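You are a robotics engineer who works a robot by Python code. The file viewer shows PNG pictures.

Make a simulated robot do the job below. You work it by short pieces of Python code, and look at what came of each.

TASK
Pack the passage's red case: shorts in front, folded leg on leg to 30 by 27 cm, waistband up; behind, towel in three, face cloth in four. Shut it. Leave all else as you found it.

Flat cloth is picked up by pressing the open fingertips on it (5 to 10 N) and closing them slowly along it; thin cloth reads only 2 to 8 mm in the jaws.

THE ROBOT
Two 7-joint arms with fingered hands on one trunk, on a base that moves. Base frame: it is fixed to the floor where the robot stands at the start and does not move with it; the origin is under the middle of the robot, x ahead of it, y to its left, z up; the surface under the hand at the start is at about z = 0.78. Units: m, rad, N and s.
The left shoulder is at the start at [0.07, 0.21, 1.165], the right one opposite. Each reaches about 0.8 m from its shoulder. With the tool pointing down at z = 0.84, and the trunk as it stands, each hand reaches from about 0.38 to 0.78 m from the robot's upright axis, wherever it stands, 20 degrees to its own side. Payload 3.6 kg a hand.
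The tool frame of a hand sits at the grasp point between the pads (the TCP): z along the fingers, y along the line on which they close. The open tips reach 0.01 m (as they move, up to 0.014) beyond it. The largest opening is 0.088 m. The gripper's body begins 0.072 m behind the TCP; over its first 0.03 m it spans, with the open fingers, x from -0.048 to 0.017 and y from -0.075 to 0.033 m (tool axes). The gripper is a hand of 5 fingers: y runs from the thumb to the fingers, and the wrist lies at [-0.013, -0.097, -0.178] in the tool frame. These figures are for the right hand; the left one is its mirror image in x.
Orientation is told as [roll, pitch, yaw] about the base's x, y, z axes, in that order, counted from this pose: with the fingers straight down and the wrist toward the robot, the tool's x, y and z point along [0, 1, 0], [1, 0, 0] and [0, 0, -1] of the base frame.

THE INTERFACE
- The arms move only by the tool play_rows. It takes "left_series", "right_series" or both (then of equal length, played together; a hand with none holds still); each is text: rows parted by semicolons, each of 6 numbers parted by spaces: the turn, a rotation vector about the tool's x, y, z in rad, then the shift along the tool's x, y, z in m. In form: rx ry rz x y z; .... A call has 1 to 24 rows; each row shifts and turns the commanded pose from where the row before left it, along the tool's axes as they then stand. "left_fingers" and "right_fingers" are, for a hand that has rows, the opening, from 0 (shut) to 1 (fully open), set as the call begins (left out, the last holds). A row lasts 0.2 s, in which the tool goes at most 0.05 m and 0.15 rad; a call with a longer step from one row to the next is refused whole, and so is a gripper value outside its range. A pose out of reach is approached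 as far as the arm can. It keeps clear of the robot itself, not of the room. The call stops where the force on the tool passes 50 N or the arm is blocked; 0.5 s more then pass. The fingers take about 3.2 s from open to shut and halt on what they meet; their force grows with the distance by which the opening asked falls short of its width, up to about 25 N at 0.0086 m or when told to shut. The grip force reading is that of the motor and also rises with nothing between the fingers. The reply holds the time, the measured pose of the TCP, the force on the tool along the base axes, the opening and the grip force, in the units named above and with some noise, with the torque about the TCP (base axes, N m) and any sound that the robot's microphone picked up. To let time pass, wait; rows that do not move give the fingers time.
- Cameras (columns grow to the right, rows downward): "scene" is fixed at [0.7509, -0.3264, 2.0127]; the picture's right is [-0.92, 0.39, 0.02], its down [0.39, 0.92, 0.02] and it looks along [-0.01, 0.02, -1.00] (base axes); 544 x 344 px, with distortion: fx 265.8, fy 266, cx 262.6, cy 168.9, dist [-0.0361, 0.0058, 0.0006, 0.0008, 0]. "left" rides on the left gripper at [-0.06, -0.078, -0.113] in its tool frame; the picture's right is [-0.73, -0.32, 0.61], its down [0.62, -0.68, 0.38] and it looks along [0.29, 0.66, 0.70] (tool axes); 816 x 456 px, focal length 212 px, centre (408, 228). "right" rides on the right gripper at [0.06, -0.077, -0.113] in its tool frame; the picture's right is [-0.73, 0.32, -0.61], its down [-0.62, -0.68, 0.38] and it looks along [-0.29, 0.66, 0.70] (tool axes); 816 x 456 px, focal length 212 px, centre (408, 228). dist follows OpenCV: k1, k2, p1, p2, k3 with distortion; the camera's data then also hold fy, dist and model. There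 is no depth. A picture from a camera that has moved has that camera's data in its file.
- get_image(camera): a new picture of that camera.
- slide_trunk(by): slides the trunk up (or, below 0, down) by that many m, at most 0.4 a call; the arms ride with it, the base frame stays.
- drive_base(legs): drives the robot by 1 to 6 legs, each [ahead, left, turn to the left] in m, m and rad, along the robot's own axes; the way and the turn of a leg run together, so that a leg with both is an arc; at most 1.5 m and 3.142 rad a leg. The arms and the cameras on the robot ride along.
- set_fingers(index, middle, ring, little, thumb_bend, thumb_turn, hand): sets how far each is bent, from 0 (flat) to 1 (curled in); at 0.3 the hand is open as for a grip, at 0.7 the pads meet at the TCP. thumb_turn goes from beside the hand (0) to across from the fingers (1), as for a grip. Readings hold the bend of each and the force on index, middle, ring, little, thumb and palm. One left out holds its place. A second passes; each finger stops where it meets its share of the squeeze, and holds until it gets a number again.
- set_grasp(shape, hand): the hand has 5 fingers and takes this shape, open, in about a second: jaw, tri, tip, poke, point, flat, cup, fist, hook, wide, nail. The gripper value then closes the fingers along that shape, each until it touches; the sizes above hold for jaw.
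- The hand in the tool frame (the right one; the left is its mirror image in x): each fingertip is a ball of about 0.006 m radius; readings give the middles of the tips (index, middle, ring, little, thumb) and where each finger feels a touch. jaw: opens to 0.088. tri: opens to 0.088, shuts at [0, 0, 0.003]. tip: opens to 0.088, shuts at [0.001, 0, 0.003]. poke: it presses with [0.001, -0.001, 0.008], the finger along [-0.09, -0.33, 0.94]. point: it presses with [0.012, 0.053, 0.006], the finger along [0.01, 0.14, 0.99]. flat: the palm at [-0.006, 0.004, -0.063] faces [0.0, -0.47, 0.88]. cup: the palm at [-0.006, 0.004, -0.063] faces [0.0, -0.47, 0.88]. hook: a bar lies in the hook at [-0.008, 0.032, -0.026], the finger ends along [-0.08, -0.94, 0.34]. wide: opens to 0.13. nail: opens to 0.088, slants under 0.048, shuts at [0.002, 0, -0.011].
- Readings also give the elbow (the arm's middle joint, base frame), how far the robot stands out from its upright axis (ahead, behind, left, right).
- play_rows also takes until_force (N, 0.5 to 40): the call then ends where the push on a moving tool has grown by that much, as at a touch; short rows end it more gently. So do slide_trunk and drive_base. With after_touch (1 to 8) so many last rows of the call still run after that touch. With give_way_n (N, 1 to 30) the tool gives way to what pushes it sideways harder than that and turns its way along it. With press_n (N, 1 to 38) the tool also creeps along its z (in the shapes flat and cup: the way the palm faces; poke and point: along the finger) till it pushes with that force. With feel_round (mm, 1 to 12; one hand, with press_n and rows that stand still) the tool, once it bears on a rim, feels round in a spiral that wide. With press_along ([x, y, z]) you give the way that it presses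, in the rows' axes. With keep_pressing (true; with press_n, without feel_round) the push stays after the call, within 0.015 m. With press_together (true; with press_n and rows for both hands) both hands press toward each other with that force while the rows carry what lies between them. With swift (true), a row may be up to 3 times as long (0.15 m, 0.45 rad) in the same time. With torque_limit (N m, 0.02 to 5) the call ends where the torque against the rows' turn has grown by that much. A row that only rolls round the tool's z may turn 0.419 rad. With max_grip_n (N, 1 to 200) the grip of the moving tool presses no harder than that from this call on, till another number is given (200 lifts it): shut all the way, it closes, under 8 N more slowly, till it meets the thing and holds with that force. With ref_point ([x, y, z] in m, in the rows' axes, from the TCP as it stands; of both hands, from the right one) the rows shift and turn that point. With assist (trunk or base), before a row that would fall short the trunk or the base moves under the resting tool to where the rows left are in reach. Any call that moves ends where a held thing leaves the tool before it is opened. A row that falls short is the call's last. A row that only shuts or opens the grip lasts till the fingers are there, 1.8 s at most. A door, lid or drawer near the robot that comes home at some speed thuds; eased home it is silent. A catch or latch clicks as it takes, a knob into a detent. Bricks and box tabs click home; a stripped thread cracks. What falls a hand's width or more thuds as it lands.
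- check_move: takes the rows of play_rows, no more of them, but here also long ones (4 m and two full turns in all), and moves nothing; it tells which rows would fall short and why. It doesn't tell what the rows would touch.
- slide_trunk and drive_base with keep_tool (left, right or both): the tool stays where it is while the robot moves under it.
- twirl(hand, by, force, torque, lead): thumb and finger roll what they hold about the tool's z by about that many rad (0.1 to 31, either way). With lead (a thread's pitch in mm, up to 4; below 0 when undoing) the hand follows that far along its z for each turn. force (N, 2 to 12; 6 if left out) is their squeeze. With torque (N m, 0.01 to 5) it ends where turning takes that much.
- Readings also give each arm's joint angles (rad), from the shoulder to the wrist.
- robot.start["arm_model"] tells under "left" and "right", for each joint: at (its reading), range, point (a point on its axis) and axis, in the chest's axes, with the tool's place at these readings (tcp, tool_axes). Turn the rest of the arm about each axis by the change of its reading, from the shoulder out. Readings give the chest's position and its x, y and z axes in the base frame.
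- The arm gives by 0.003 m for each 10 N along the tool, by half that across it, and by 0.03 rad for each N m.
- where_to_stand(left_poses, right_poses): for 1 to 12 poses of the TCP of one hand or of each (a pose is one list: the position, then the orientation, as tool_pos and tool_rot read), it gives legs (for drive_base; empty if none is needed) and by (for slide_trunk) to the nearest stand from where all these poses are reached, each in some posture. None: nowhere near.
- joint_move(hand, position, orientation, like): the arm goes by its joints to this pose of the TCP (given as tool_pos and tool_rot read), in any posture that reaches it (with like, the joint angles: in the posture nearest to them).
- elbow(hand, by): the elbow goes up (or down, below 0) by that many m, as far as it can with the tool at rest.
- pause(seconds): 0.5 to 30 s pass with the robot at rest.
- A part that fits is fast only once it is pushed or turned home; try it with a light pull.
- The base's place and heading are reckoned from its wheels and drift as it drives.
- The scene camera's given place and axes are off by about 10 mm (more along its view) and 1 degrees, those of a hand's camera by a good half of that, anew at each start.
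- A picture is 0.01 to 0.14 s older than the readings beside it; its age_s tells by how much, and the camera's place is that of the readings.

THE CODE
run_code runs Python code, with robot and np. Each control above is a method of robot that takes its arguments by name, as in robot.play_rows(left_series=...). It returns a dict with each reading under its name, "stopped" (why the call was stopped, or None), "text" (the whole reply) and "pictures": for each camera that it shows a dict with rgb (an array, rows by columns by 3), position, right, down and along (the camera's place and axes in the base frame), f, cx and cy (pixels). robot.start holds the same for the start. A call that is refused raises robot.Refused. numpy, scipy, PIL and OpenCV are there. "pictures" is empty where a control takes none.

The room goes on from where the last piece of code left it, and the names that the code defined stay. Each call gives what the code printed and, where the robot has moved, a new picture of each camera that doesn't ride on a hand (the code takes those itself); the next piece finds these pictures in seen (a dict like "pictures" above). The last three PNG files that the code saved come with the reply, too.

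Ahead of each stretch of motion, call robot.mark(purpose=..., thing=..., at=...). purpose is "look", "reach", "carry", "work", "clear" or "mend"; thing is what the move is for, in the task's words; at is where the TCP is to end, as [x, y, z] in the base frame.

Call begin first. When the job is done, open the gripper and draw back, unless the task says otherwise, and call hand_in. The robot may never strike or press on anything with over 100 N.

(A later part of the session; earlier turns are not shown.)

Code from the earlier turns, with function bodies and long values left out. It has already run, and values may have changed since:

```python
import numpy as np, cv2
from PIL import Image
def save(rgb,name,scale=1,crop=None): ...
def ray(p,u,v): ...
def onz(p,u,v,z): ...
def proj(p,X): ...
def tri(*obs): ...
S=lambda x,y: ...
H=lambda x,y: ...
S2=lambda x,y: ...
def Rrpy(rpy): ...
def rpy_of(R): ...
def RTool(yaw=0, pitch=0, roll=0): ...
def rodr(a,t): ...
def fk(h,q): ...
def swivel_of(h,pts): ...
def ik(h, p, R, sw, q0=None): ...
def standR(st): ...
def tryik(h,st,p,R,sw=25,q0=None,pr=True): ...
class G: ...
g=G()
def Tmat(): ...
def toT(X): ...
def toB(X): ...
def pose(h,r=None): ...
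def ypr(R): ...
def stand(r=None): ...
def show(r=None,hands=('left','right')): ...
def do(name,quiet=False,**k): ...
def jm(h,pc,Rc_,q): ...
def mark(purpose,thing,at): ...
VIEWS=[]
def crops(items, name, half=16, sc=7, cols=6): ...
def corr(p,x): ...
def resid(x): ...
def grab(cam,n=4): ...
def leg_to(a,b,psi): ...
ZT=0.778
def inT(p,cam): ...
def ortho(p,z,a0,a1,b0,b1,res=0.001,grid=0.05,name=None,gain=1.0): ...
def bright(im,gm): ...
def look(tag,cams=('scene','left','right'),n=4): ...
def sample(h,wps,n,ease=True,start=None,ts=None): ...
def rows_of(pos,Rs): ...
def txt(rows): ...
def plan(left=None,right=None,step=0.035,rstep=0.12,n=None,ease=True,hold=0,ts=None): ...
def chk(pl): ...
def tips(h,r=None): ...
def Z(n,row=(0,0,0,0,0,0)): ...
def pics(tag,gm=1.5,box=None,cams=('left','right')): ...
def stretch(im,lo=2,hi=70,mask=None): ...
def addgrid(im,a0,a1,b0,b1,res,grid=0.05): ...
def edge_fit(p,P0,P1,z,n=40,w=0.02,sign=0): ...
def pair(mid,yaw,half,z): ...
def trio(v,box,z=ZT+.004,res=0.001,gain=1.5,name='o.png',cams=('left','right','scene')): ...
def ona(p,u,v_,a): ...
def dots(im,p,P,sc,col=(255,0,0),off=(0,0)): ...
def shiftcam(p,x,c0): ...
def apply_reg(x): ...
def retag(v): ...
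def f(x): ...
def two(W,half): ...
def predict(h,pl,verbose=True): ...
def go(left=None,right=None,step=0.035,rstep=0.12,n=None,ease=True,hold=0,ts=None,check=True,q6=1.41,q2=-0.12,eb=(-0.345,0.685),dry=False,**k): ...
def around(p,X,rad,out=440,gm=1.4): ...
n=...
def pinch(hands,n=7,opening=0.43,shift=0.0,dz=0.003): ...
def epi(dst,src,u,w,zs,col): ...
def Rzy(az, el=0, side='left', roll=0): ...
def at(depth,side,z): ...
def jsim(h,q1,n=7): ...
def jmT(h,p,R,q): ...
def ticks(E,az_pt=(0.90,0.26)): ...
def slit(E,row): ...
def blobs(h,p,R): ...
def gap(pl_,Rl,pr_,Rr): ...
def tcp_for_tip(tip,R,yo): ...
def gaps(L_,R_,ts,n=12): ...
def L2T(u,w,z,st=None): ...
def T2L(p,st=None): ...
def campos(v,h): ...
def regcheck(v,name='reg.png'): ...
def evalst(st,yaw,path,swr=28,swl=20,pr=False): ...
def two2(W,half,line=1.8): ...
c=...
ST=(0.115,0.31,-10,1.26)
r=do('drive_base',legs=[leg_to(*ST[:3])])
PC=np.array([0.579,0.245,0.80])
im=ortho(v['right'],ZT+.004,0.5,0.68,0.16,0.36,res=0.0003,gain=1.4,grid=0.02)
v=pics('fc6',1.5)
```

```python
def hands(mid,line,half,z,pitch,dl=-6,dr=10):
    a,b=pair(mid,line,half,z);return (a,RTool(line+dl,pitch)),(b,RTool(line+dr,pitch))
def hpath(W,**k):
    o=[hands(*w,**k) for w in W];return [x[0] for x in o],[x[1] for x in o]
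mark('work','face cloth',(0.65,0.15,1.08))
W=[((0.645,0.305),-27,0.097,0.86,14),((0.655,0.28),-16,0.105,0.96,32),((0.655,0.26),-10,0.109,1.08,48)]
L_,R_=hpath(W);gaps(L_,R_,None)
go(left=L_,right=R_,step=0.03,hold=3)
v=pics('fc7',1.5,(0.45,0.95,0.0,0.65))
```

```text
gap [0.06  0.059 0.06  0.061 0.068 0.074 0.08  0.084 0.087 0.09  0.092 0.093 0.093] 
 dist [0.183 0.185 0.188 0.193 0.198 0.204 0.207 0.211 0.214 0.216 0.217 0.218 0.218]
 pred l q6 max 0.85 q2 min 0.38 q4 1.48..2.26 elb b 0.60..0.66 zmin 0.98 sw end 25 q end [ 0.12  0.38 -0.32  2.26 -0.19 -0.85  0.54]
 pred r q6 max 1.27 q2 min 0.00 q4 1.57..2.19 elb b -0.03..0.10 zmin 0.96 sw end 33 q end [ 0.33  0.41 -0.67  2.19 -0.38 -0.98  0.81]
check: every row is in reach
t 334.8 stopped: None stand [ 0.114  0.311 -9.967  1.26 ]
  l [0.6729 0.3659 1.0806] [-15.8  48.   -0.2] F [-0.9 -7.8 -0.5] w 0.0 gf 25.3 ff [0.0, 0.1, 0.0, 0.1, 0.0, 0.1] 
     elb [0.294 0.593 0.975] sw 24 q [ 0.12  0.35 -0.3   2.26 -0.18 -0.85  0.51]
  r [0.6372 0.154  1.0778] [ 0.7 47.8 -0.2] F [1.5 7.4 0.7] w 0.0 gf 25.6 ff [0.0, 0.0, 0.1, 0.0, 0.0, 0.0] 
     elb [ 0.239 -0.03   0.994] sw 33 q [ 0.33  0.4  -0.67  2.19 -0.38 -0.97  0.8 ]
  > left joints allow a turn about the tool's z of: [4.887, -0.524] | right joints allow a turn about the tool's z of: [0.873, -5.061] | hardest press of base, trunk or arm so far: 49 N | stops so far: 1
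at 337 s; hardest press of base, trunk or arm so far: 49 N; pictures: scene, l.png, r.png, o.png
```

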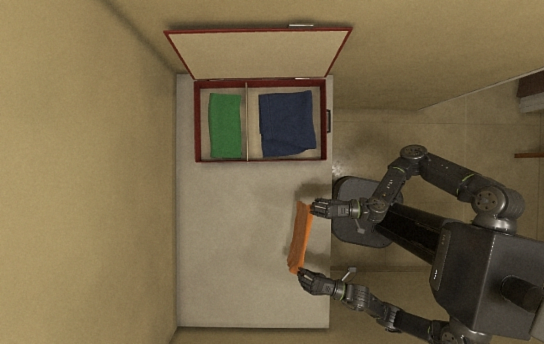

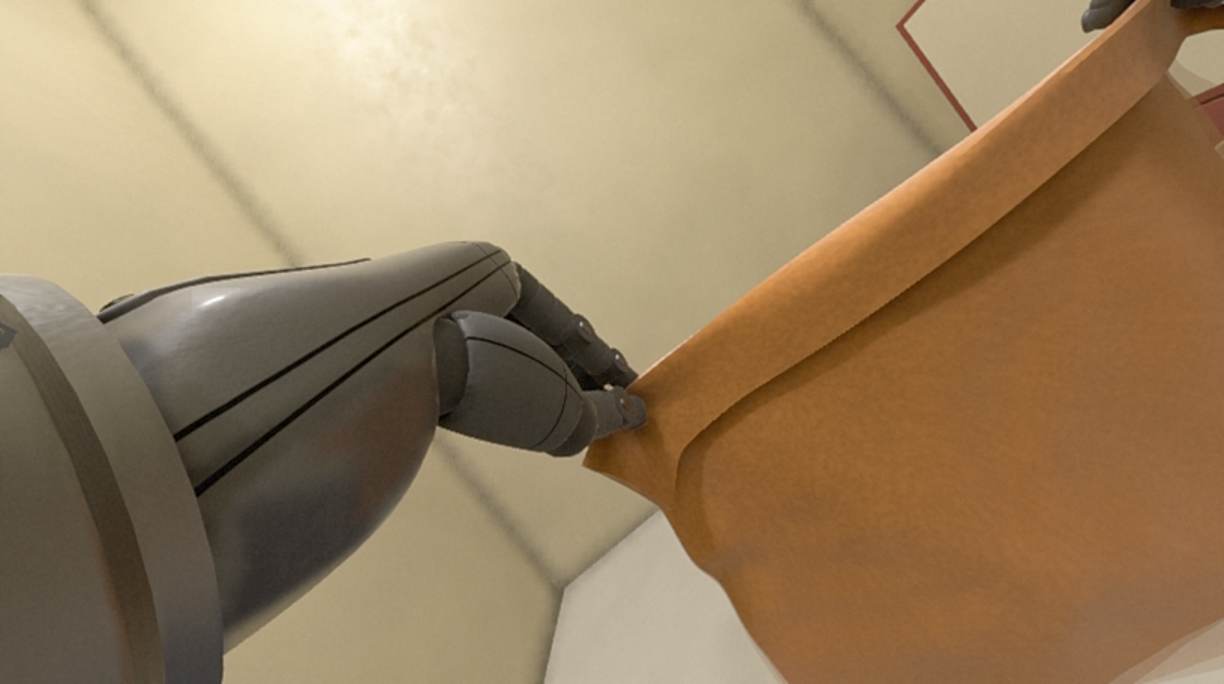

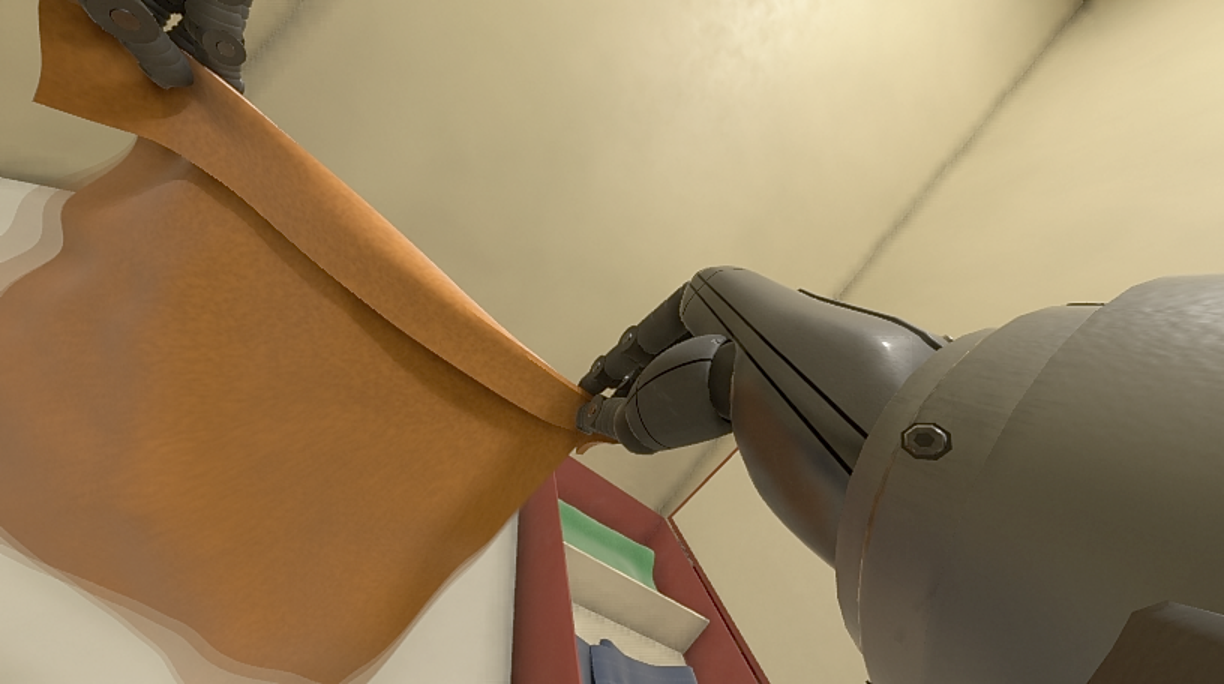

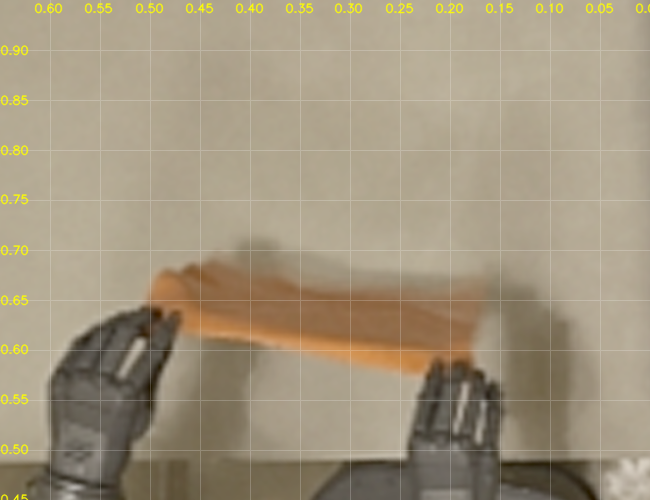

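```python
L_,R_=hpath([((0.645,0.26),-10,0.104,1.055,40)])
go(left=L_,right=R_,n=5)
r=do('pause',seconds=1.5)
v=pics('fc8',1.5,(0.45,0.95,0.0,0.65))
```

```text
pred l q6 max 0.99 q2 min 0.36 q4 2.26..2.27 elb b 0.59..0.59 zmin 0.98 sw end 24 q end [ 0.13  0.36 -0.33  2.26 -0.12 -0.99  0.48]
 pred r q6 max 1.10 q2 min 0.40 q4 2.19..2.20 elb b -0.03..-0.03 zmin 0.99 sw end 33 q end [ 0.34  0.4  -0.69  2.2  -0.28 -1.1   0.75]
check: every row is in reach
t 340.4 stopped: None stand [ 0.114  0.311 -9.967  1.26 ]
  l [0.6638 0.3631 1.0557] [-16.   40.3   0.3] F [-0.8 -3.5 -0.1] w 0.0 gf 25.2 ff [0.0, 0.0, 0.0, 0.1, 0.1, 0.0] 
     elb [0.297 0.593 0.976] sw 24 q [ 0.13  0.36 -0.33  2.26 -0.13 -0.99  0.48]
  r [0.6273 0.1562 1.0545] [ 0.1 40.  -0.2] F [1.1 2.9 1.2] w 0.0 gf 25.1 ff [0.1, 0.0, 0.0, 0.0, 0.0, 0.0] 
     elb [ 0.243 -0.028  0.994] sw 33 q [ 0.34  0.4  -0.68  2.2  -0.28 -1.09  0.74]
  > left joints allow a turn about the tool's z of: [5.061, -0.698] | right joints allow a turn about the tool's z of: [0.873, -5.411] | hardest press of base, trunk or arm so far: 49 N | stops so far: 1
t 342.1 stopped: None stand [ 0.114  0.311 -9.967  1.26 ]
  l [0.6636 0.3632 1.0552] [-16.   40.2   0.3] F [-0.8 -3.3 -0.3] w 0.0 gf 25.1 ff [0.0, 0.0, 0.0, 0.0, 0.0, 0.0] 
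     elb [0.297 0.593 0.976] sw 24 q [ 0.13  0.36 -0.33  2.26 -0.13 -0.99  0.48]
  r [0.6273 0.1563 1.0546] [ 0.1 39.9 -0.2] F [1.2 2.9 1.1] w 0.0 gf 25.2 ff [0.1, 0.0, 0.1, 0.1, 0.1, 0.0] 
     elb [ 0.243 -0.028  0.995] sw 33 q [ 0.34  0.4  -0.68  2.2  -0.28 -1.09  0.74]
  > hardest press of base, trunk or arm so far: 49 N | stops so far: 1
at 342 s; hardest press of base, trunk or arm so far: 49 N; pictures: scene, l.png, r.png, o.png
```

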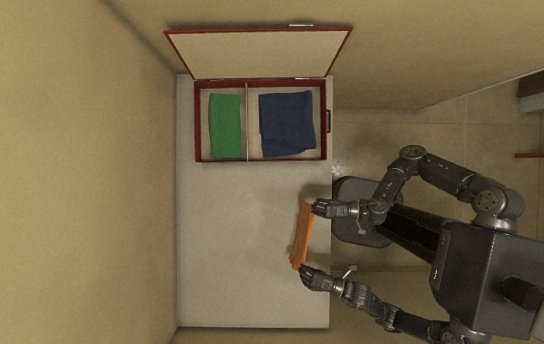

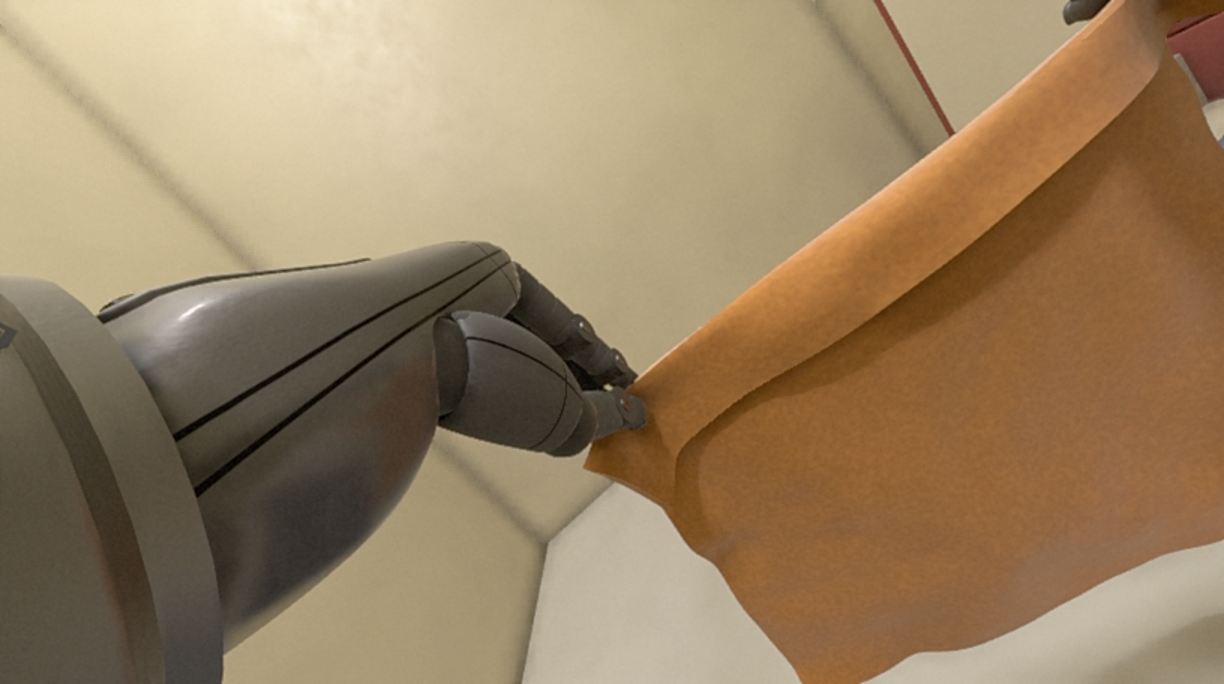

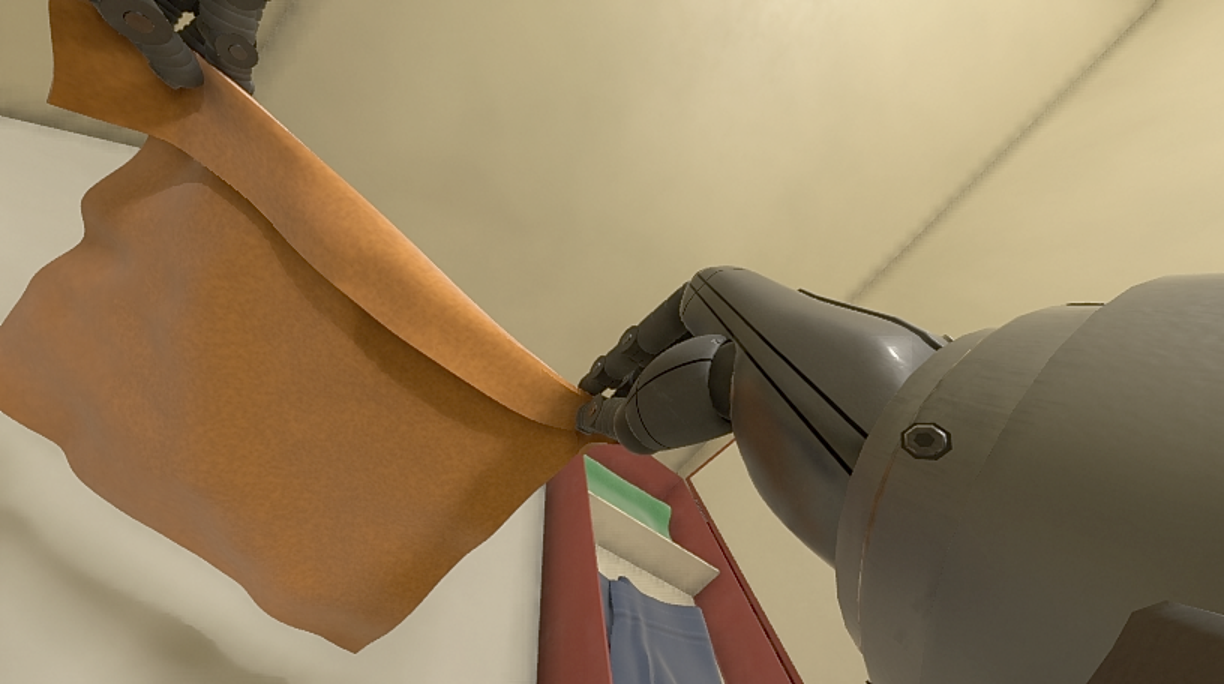

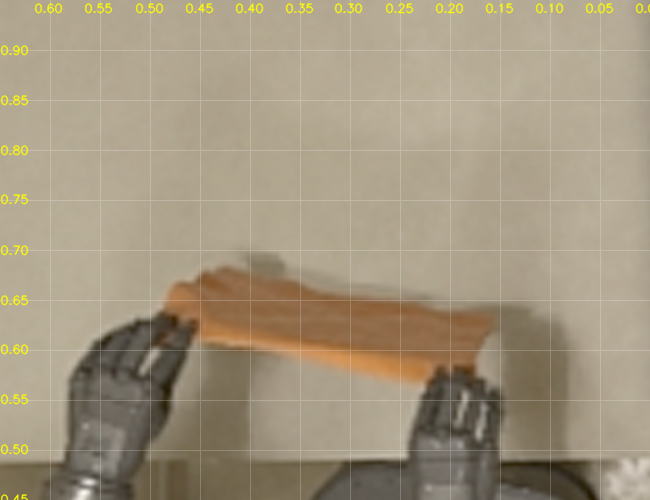

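```python
v=VIEWS[-1]
def sc(a,b): return proj(v['scene'],np.array([a,b,ZT+.005]))
print('bottom right',tri((v['right'],*H(356,652)),(v['scene'],*sc(0.632,0.157))))
print('bottom notch',tri((v['right'],*H(63,450)),(v['left'],*H(920,653))))
print('bottom notch2',tri((v['right'],*H(240,585)),(v['left'],*H(1165,557))))
print('stub left',tri((v['right'],*H(48,101)),(v['left'],*H(674,505))))
print('left side bump',tri((v['right'],*H(83,237)),(v['left'],*H(715,565))))
n=np.array([np.cos(np.radians(-10)),np.sin(np.radians(-10)),0]);c=np.array([0.65,0.26,0])
def onplane(p,u,w,off=0):
    X=onz(p,u,w,0.9);d=X-p['position'];t=((c-p['position'])@n+off)/(d@n);return p['position']+t*d
for pt in [(356,652),(240,585),(63,450),(0,410),(0,325),(580,453),(400,335),(280,230)]: print(pt,onplane(v['right'],*H(*pt)).round(3))
for pt in [(803,683),(865,680),(920,653),(1165,557),(1222,540)]: print(pt,onplane(v['left'],*H(*pt)).round(3))
```

```text
Traceback (most recent call last):
  File "code119", line 3, in <module>
    print('bottom right',tri((v['right'],*H(356,652)),(v['scene'],*sc(0.632,0.157))))
                         ~~~^^^^^^^^^^^^^^^^^^^^^^^^^^^^^^^^^^^^^^^^^^^^^^^^^^^^^^^^
  File "code2", line 22, in tri
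    for p,u,v in obs:
        ^^^^^
ValueError: not enough values to unpack (expected 3, got 2)
at 342 s; hardest press of base, trunk or arm so far: 49 N; pictures: none, as the robot has not moved
```

```python
def sc(a,b): return np.ravel(proj(v['scene'],np.array([a,b,ZT+.005])))[:2]
print('bottom right',tri((v['right'],*H(356,652)),(v['scene'],*sc(0.632,0.157))))
print('bottom notch',tri((v['right'],*H(63,450)),(v['left'],*H(920,653))))
print('bottom notch2',tri((v['right'],*H(240,585)),(v['left'],*H(1165,557))))
print('stub left',tri((v['right'],*H(48,101)),(v['left'],*H(674,505))))
print('left side bump',tri((v['right'],*H(83,237)),(v['left'],*H(715,565))))
n=np.array([np.cos(np.radians(-10)),np.sin(np.radians(-10)),0]);c=np.array([0.655,0.26,0])
def onplane(p,u,w,off=0):
    X=onz(p,u,w,0.9);d=X-p['position'];t=((c-p['position'])@n+off)/(d@n);return p['position']+t*d
for pt in [(356,652),(240,585),(63,450),(0,410),(0,325),(580,453),(400,335),(280,230)]: print(pt,onplane(v['right'],*H(*pt)).round(3))
for pt in [(803,683),(865,680),(920,653),(1165,557),(1222,540)]: print(pt,onplane(v['left'],*H(*pt)).round(3))
```

```text
bottom right (array([0.64  , 0.1507, 0.834 ]), [0.0006, 0.0006])
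bottom notch (array([0.6819, 0.3419, 0.8247]), [0.0013, 0.0013])
bottom notch2 (array([0.6572, 0.2261, 0.8197]), [0.0017, 0.0017])
stub left (array([0.6515, 0.3768, 1.0066]), [0.0003, 0.0003])
left side bump (array([0.7031, 0.3967, 0.927 ]), [0.0001, 0.0001])
(356, 652) [0.636 0.153 0.841]
(240, 585) [0.649 0.225 0.837]
(63, 450) [0.668 0.331 0.847]
(0, 410) [0.673 0.363 0.846]
(0, 325) [0.676 0.381 0.886]
(580, 453) [0.634 0.139 1.02 ]
(400, 335) [0.652 0.242 1.008]
(280, 230) [0.664 0.309 1.011]
(803, 683) [0.68  0.401 0.861]
(865, 680) [0.675 0.374 0.844]
(920, 653) [0.67  0.343 0.844]
(1165, 557) [0.65  0.232 0.831]
(1222, 540) [0.646 0.211 0.826]
at 342 s; hardest press of base, trunk or arm so far: 49 N; pictures: none, as the robot has not moved
```

```python
M0=np.array([0.645,0.26]);DIR=np.array([np.cos(np.radians(-10)),np.sin(np.radians(-10))])
def sp(s,z,p,hf=0.1025,w=0,line=-10): return (M0+DIR*s+np.array([-DIR[1],DIR[0]])*w,line,hf,z,p)
mark('work','face cloth',(0.69,0.15,0.803))
L_,R_=hpath([sp(0.004,1.02,36),sp(0.03,0.996,32),sp(0.085,0.946,26),sp(0.142,0.894,20)])
go(left=L_,right=R_,n=14)
v=pics('fc9',1.5)
trio(v,(0.58,0.9,0.05,0.48),z=ZT+0.003,res=0.0008,name='t.png')
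```

```text
pred l q6 max 0.98 q2 min 0.22 q4 1.30..2.24 elb b 0.53..0.59 zmin 0.97 sw end 26 q end [ 0.54  0.22 -0.45  1.3   0.09 -0.76  0.38]
 pred r q6 max 1.08 q2 min 0.20 q4 1.22..2.18 elb b -0.03..0.02 zmin 0.99 sw end 37 q end [ 0.67  0.2  -0.75  1.22  0.04 -0.75  0.64]
check: every row is in reach
t 346.0 stopped: None stand [ 0.116  0.311 -9.967  1.26 ]
  l [0.8024 0.3361 0.8927] [-16.1  19.9   0. ] F [-0.4 -0.9  0.1] w 0.0 gf 25.1 ff [0.0, 0.1, 0.0, 0.0, 0.0, 0.0] 
     elb [0.4   0.531 1.014] sw 26 q [ 0.53  0.22 -0.45  1.31  0.09 -0.76  0.38]
  r [0.767  0.134  0.8934] [-0.6 19.9  0.1] F [0.2 1.2 0.3] w 0.0 gf 25.3 ff [0.0, 0.0, 0.0, 0.0, 0.0, 0.0] 
     elb [0.338 0.019 1.033] sw 36 q [ 0.66  0.19 -0.74  1.23  0.02 -0.76  0.64]
  > left joints allow a turn about the tool's z of: [1.571, -1.745] | right joints allow a turn about the tool's z of: [1.571, -0.698] | hardest press of base, trunk or arm so far: 49 N | stops so far: 1
at 346 s; hardest press of base, trunk or arm so far: 49 N; pictures: scene, l.png, r.png, t.png
```

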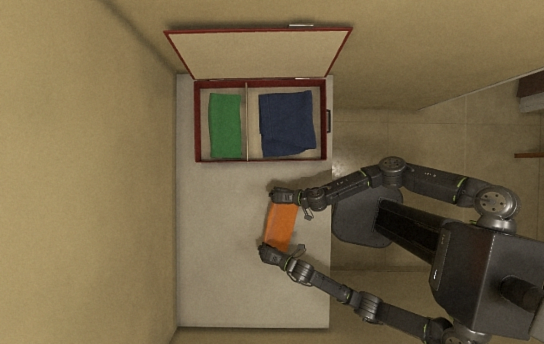

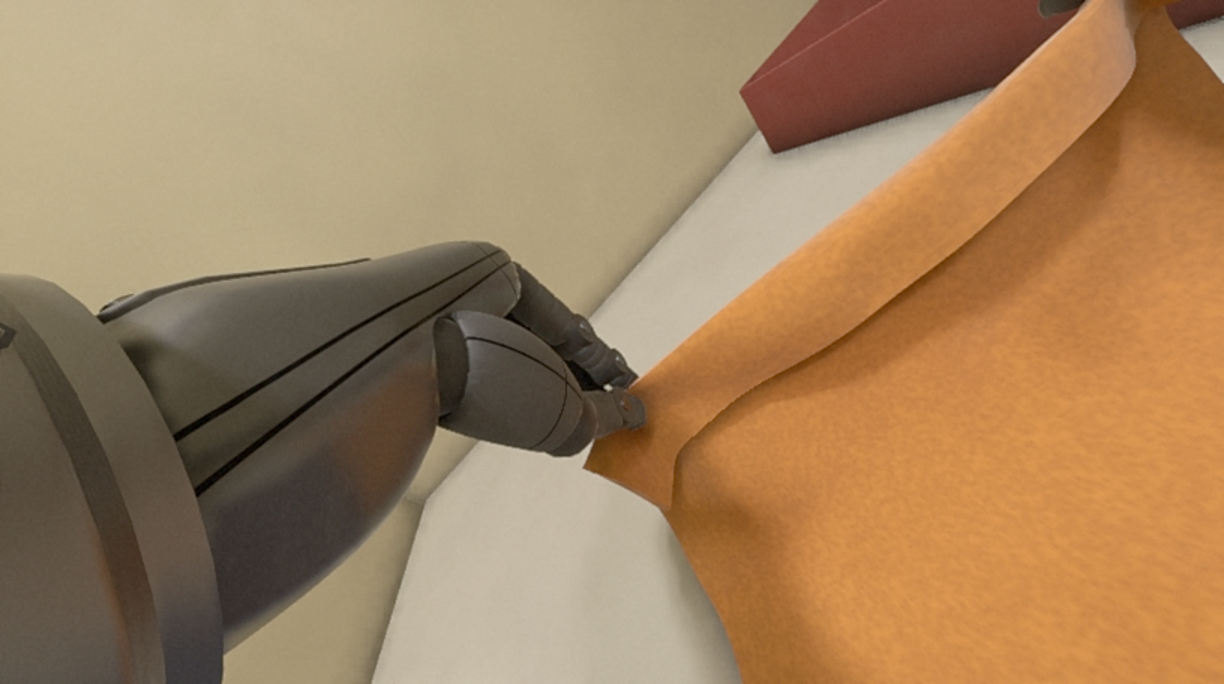

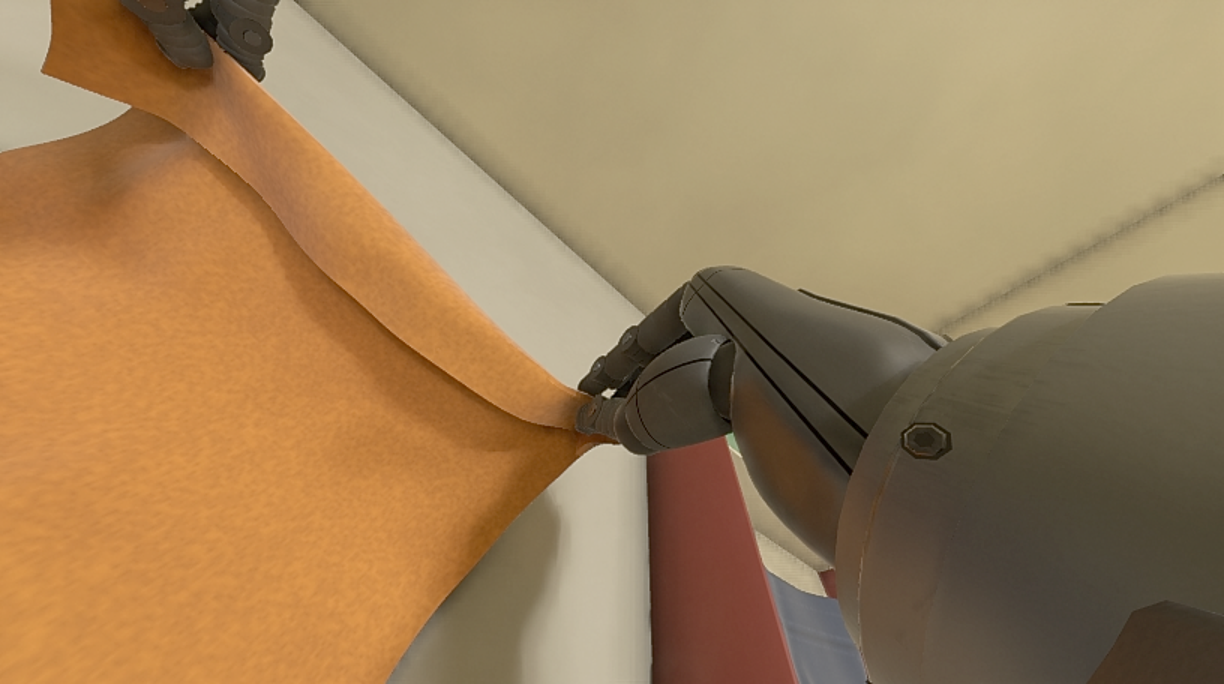

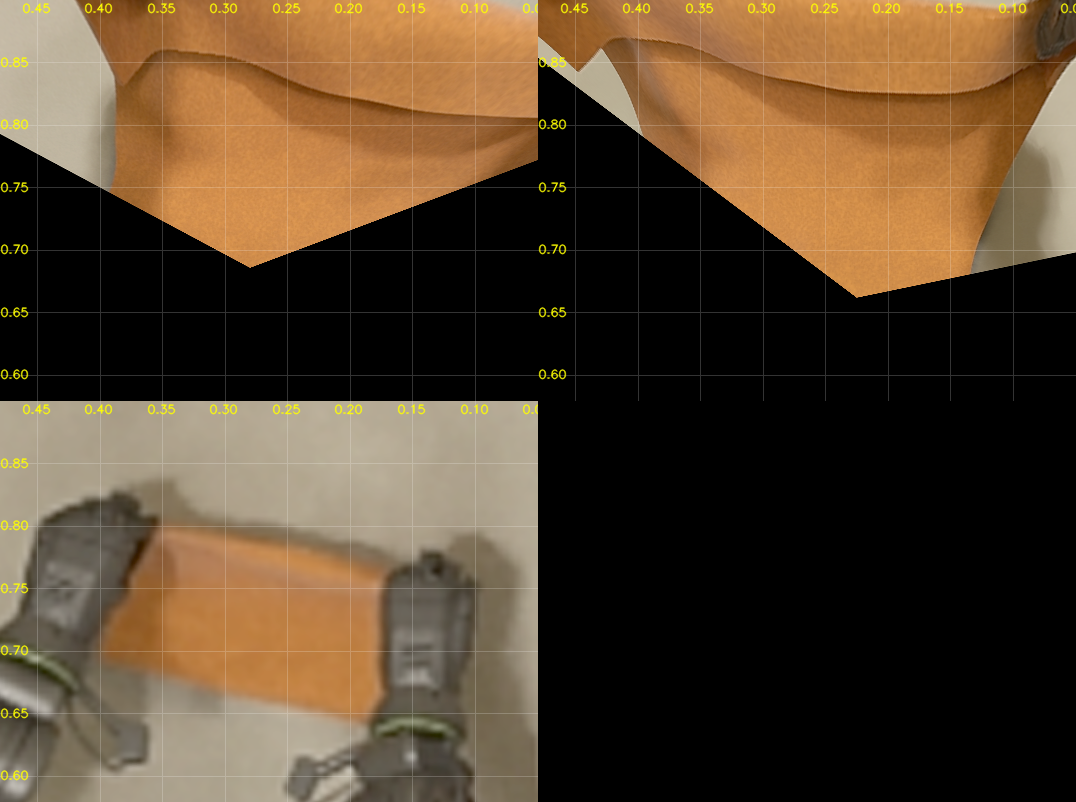

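```python
ME=np.array([0.692,0.263]);N=np.array([0.972,-0.237])
W=[(ME+N*0.088,-11.5,0.1025,0.872,14),(ME+N*0.045,-13.5,0.1025,0.850,4),(ME+N*0.008,-15.5,0.103,0.834,-5),(ME+N*0.001,-16,0.103,0.824,-7)]
L_,R_=hpath(W,dl=-3,dr=10)
go(left=L_,right=R_,n=11)
v=pics('fc10',1.5)
trio(v,(0.58,0.86,0.07,0.46),z=ZT+0.004,res=0.0007,name='t.png')
```

```text
pred l q6 max 1.15 q2 min 0.21 q4 1.24..1.33 elb b 0.53..0.54 zmin 1.01 sw end 30 q end [ 0.52  0.27 -0.5   1.3   0.33 -1.15  0.25]
 pred r q6 max 1.22 q2 min 0.15 q4 1.17..1.32 elb b 0.02..0.03 zmin 1.02 sw end 32 q end [ 0.58  0.15 -0.76  1.31  0.18 -1.22  0.64]
check: every row is in reach
t 348.7 stopped: None stand [ 0.116  0.311 -9.967  1.26 ]
  l [0.7212 0.3622 0.8237] [-19.   -6.9   0. ] F [-0.2 -0.9  0.3] w 0.0 gf 25.0 ff [0.0, 0.0, 0.0, 0.0, 0.0, 0.0] 
     elb [0.397 0.543 1.013] sw 30 q [ 0.52  0.26 -0.5   1.3   0.32 -1.15  0.25]
  r [0.6643 0.1641 0.8235] [-5.7 -7.   0.2] F [-0.3  1.4 -0.2] w 0.0 gf 24.8 ff [0.1, 0.0, 0.0, 0.0, 0.0, 0.0] 
     elb [0.328 0.021 1.023] sw 38 q [ 0.62  0.2  -0.85  1.31  0.24 -1.2   0.7 ]
  > left joints allow a turn about the tool's z of: [1.222, -0.698] | right joints allow a turn about the tool's z of: [0.349, -1.396] | hardest press of base, trunk or arm so far: 49 N | stops so far: 1
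at 349 s; hardest press of base, trunk or arm so far: 49 N; pictures: scene, l.png, r.png, t.png
```

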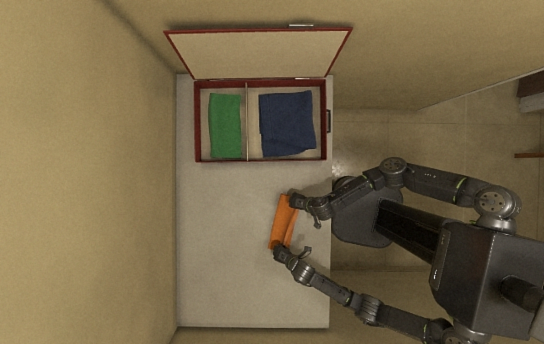

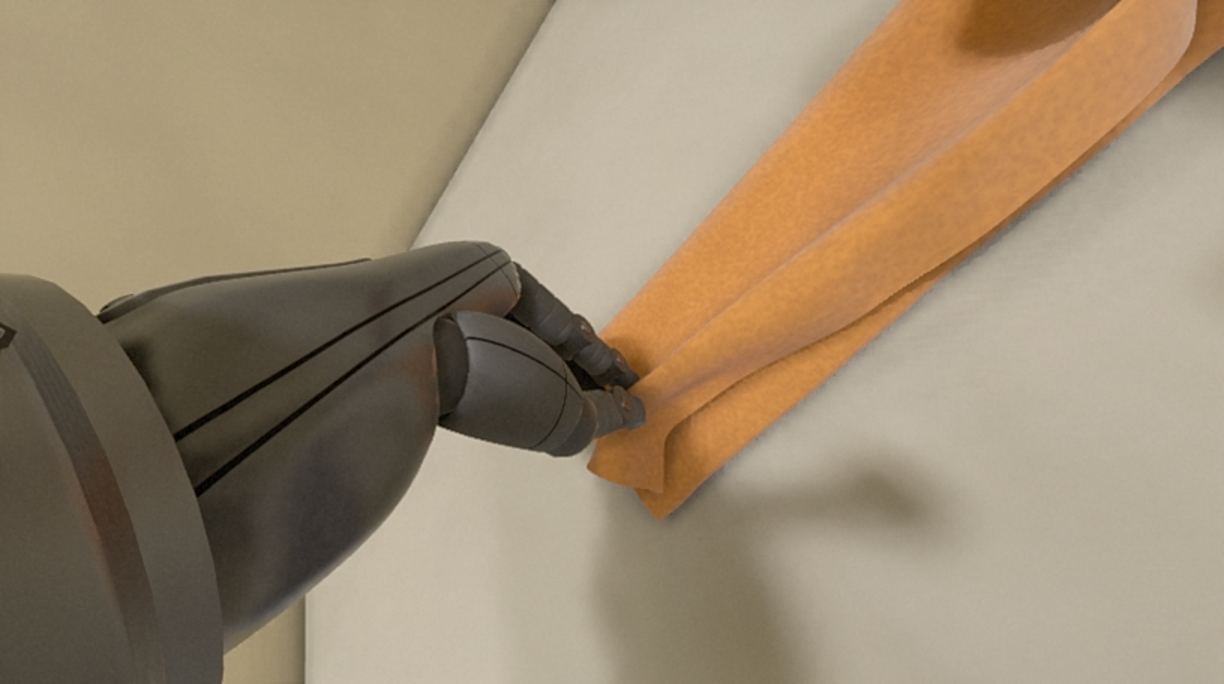

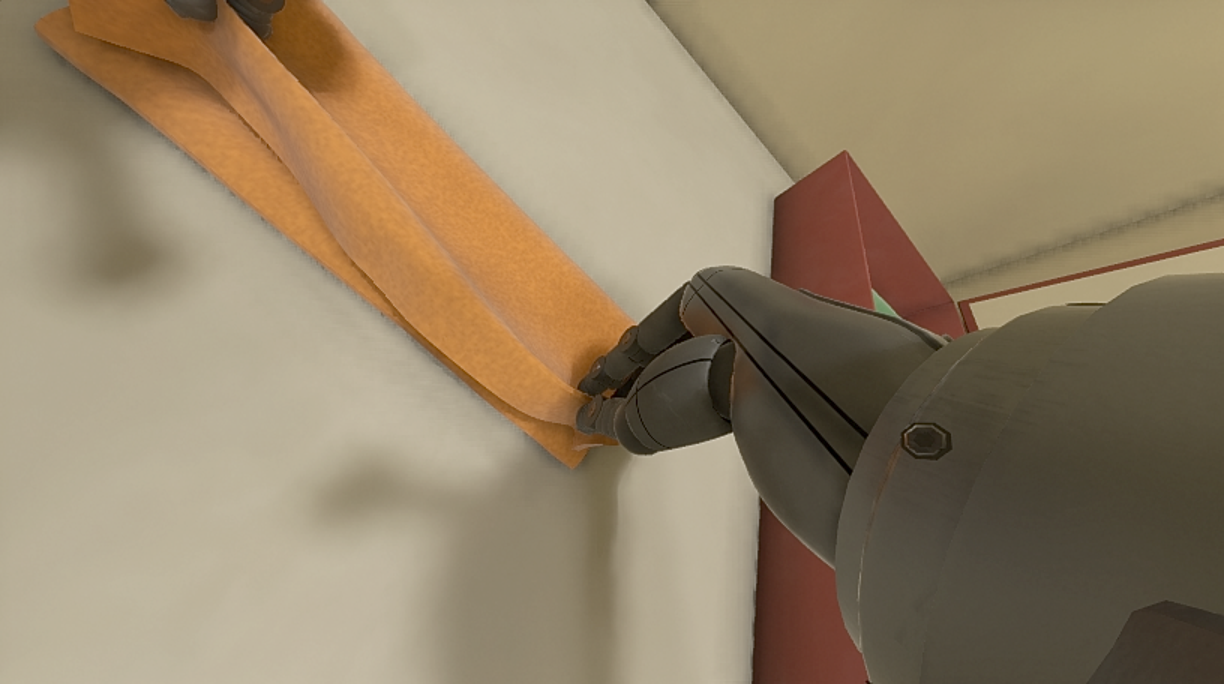

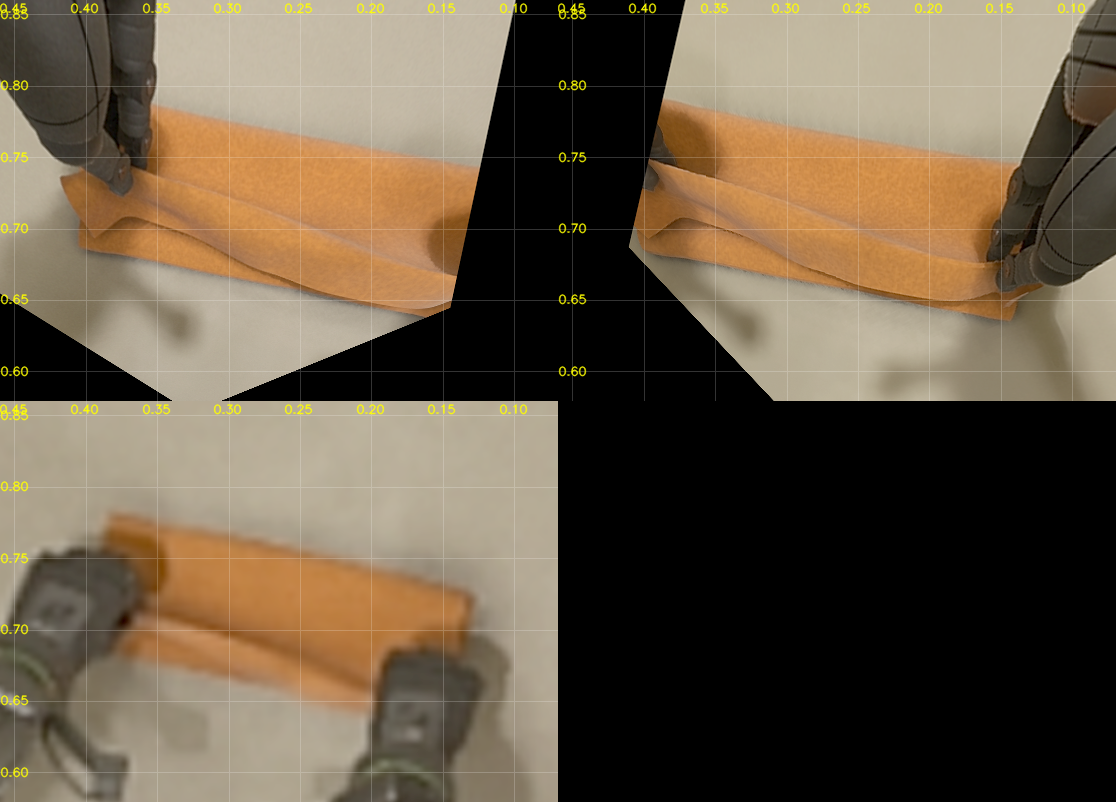

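```python
go(left=[((0.722,0.364,0.801),RTool(-18,-2))],right=[((0.670,0.163,0.801),RTool(-4,-2))],n=5)
mark('clear','face cloth',(0.68,0.16,0.86))
go(left=[((0.722,0.365,0.800),RTool(-18,0))],right=[((0.670,0.162,0.800),RTool(-4,0))],n=7,left_fingers=0.42,right_fingers=0.42)
go(left=[((0.722,0.367,0.825),None),((0.72,0.42,0.90),RTool(-12,10))],right=[((0.67,0.162,0.825),None),((0.665,0.17,0.875),RTool(12,4))],n=7)
v=pics('fc11',1.5)
trio(v,(0.58,0.86,0.07,0.46),z=ZT+0.006,res=0.0007,name='t.png')
```

```text
pred l q6 max 1.13 q2 min 0.26 q4 1.29..1.30 elb b 0.54..0.55 zmin 1.00 sw end 30 q end [ 0.46  0.27 -0.49  1.29  0.27 -1.    0.28]
 pred r q6 max 1.18 q2 min 0.20 q4 1.27..1.30 elb b 0.02..0.02 zmin 1.02 sw end 39 q end [ 0.58  0.2  -0.87  1.27  0.17 -1.05  0.72]
check: every row is in reach
t 350.4 stopped: None stand [ 0.114  0.311 -9.97   1.26 ]
  l [0.7221 0.3634 0.8024] [-18.3  -2.3   0. ] F [ 0.8 -1.4  2.7] w 0.0 gf 24.9 ff [0.0, 0.1, 0.1, 0.0, 0.1, 0.1] 
     elb [0.383 0.545 1.004] sw 30 q [ 0.46  0.26 -0.49  1.28  0.28 -1.01  0.27]
  r [0.67   0.1633 0.8023] [-4.1 -1.8 -0.2] F [-0.7  1.9  4.6] w 0.0 gf 25.0 ff [0.0, 0.0, 0.0, 0.0, 0.1, 0.0] 
     elb [0.319 0.022 1.016] sw 39 q [ 0.58  0.2  -0.87  1.26  0.16 -1.05  0.72]
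  > left joints allow a turn about the tool's z of: [1.222, -1.222] | right joints allow a turn about the tool's z of: [0.873, -1.396] | hardest press of base, trunk or arm so far: 49 N | stops so far: 1
 pred l q6 max 1.00 q2 min 0.26 q4 1.29..1.30 elb b 0.55..0.55 zmin 1.00 sw end 30 q end [ 0.44  0.27 -0.48  1.3   0.25 -0.96  0.28]
 pred r q6 max 1.05 q2 min 0.20 q4 1.27..1.28 elb b 0.02..0.02 zmin 1.01 sw end 39 q end [ 0.57  0.21 -0.87  1.28  0.14 -1.02  0.73]
check: every row is in reach
t 352.8 stopped: None stand [ 0.115  0.311 -9.967  1.26 ]
  l [0.7219 0.3652 0.7998] [-17.8   0.1  -0. ] F [0.6 0.6 0.8] w 0.021 gf 2.4 ff [0.1, 0.0, 0.0, 0.1, 0.0, 0.0] 
     elb [0.375 0.549 0.999] sw 29 q [ 0.43  0.27 -0.48  1.31  0.25 -0.96  0.29]
  r [0.6698 0.1615 0.7988] [-4.1 -0.3  0. ] F [-0.3 -0.2  0.9] w 0.0296 gf 0.7 ff [0.0, 0.0, 0.1, 0.0, 0.0, 0.0] 
     elb [0.314 0.02  1.013] sw 39 q [ 0.57  0.21 -0.87  1.28  0.14 -1.03  0.73]
  > left joints allow a turn about the tool's z of: [1.396, -1.396] | right joints allow a turn about the tool's z of: [0.873, -1.396] | hardest press of base, trunk or arm so far: 49 N | stops so far: 1
 pred l q6 max 1.10 q2 min 0.28 q4 1.35..1.73 elb b 0.55..0.60 zmin 1.00 sw end 32 q end [ 0.31  0.43 -0.35  1.73  0.22 -1.1   0.4 ]
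 pred r q6 max 1.11 q2 min 0.22 q4 1.32..1.55 elb b -0.02..0.02 zmin 1.02 sw end 44 q end [ 0.61  0.35 -0.88  1.55  0.36 -1.06  0.48]
check: every row is in reach
t 355.0 stopped: None stand [ 0.115  0.311 -9.97   1.26 ]
  l [0.7201 0.4199 0.8989] [-12.   10.1   0.1] F [-0.   0.9  0. ] w 0.0365 gf 0.0 ff [0.1, 0.0, 0.0, 0.0, 0.1, 0.0] 
     elb [0.348 0.601 0.998] sw 32 q [ 0.31  0.42 -0.35  1.73  0.21 -1.1   0.39]
  r [0.665  0.1701 0.8749] [12.3  4.3 -0.2] F [-0.1 -0.4 -0.3] w 0.0365 gf 0.1 ff [0.0, 0.0, 0.0, 0.0, 0.0, 0.0] 
     elb [ 0.311 -0.022  1.028] sw 44 q [ 0.61  0.35 -0.87  1.56  0.36 -1.06  0.48]
  > left joints allow a turn about the tool's z of: [2.269, -0.873] | right joints allow a turn about the tool's z of: [0.698, -1.745] | hardest press of base, trunk or arm so far: 49 N | stops so far: 1
at 355 s; hardest press of base, trunk or arm so far: 49 N; pictures: scene, l.png, r.png, t.png
```

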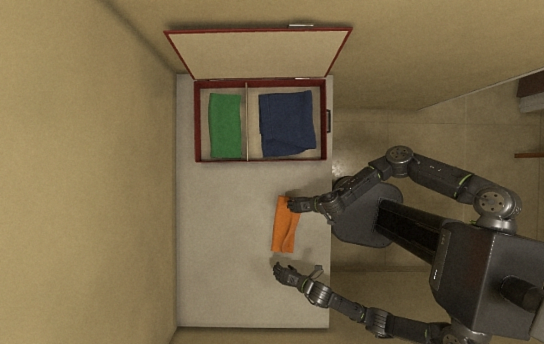

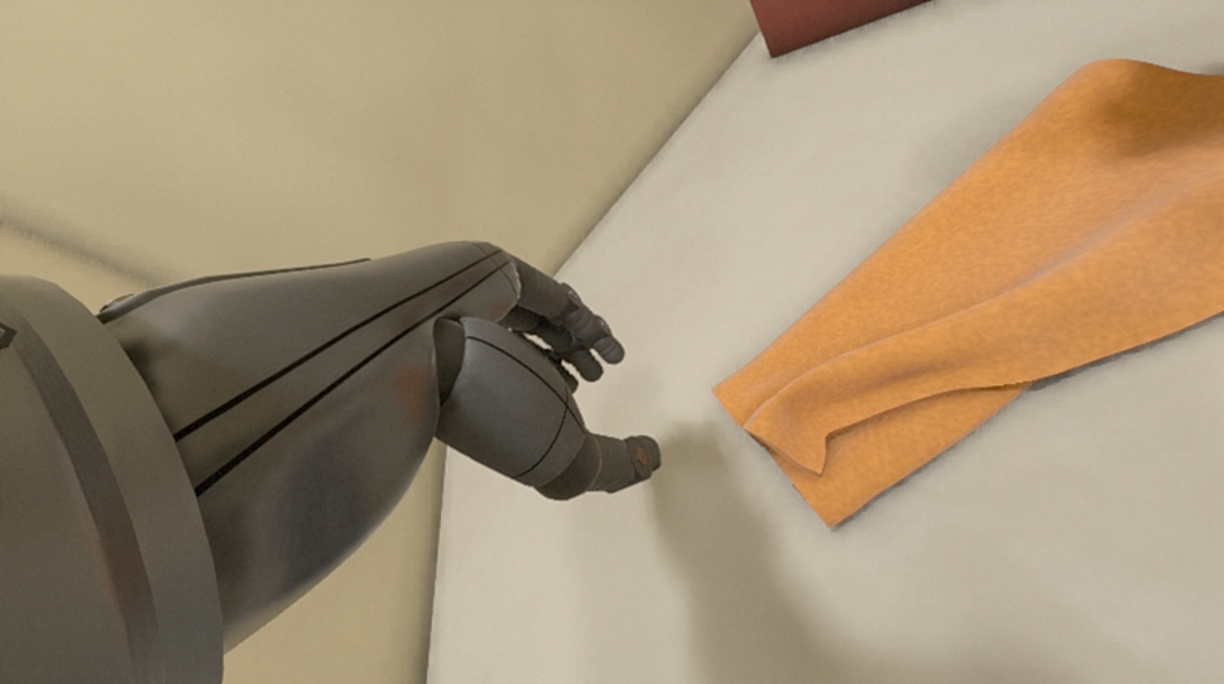

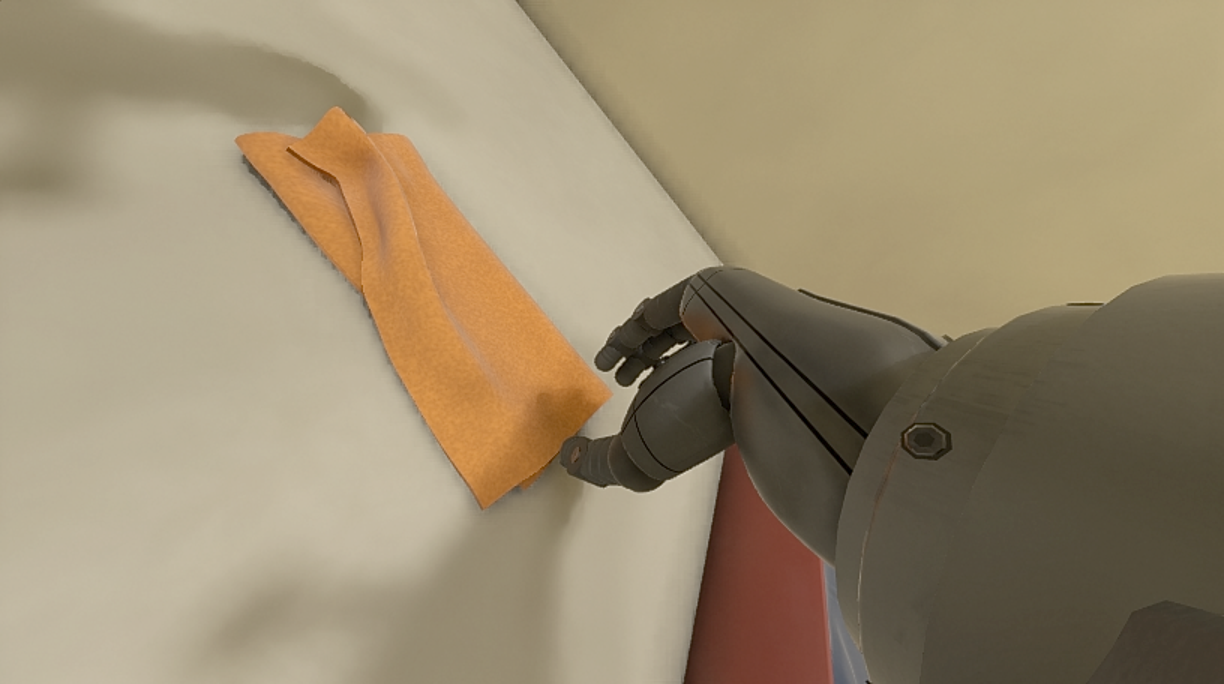

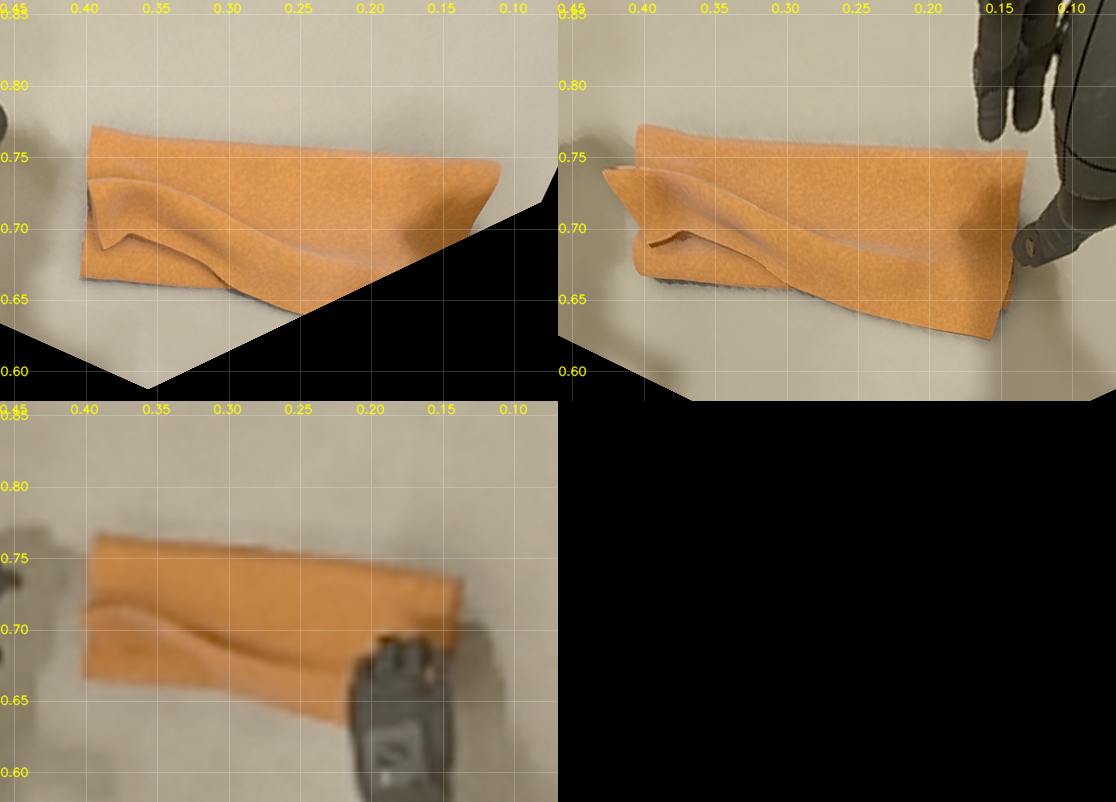

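```python
v=VIEWS[-1]
for nm,l,r in [('crest end',(745,428),(338,107)),('tip',(820,474),(287,149)),('kink',(827,435),(338,178)),('cross',(1025,385),(362,290)),('bottom corner',(833,527),(236,141)),('fold left',(712,390),(405,136)),('fold right',(1115,59),(611,395))]:
    print(nm,tri((v['left'],*H(*l)),(v['right'],*H(*r))))
print([onz(v['right'],*H(*p),0.782).round(3) for p in [(483,508),(527,487),(430,425),(385,345)]])
a=around(v['left'],(0.71,0.35,0.79),0.08,out=600)['rgb'];b=around(v['right'],(0.70,0.30,0.79),0.12,out=600)['rgb']
Image.fromarray(np.hstack([a,b])).save('t.png')
print(tips('left')-pose('left')[0])
```

```text
crest end (array([0.7164, 0.3969, 0.8124]), [0.0003, 0.0003])
tip (array([0.6829, 0.3877, 0.7921]), [0.0, 0.0])
kink (array([0.6966, 0.3692, 0.7874]), [0.0011, 0.0011])
cross (array([0.6606, 0.2989, 0.7811]), [0.0007, 0.0007])
bottom corner (array([0.6669, 0.4022, 0.7839]), [0.0012, 0.0012])
fold left (array([0.7649, 0.3951, 0.7919]), [0.0003, 0.0003])
fold right (array([0.7241, 0.1434, 0.8102]), [0.0027, 0.0027])
[array([0.623, 0.157, 0.782]), array([0.648, 0.144, 0.782]), array([0.635, 0.212, 0.782]), array([0.648, 0.264, 0.782])]
[[ 0.022  -0.0096  0.0015]
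 [ 0.0253  0.0037  0.0014]
 [ 0.0285  0.0171  0.0047]
 [ 0.031   0.0303  0.0144]
 [-0.0237  0.005  -0.006 ]]
at 355 s; hardest press of base, trunk or arm so far: 49 N; pictures: t.png
```

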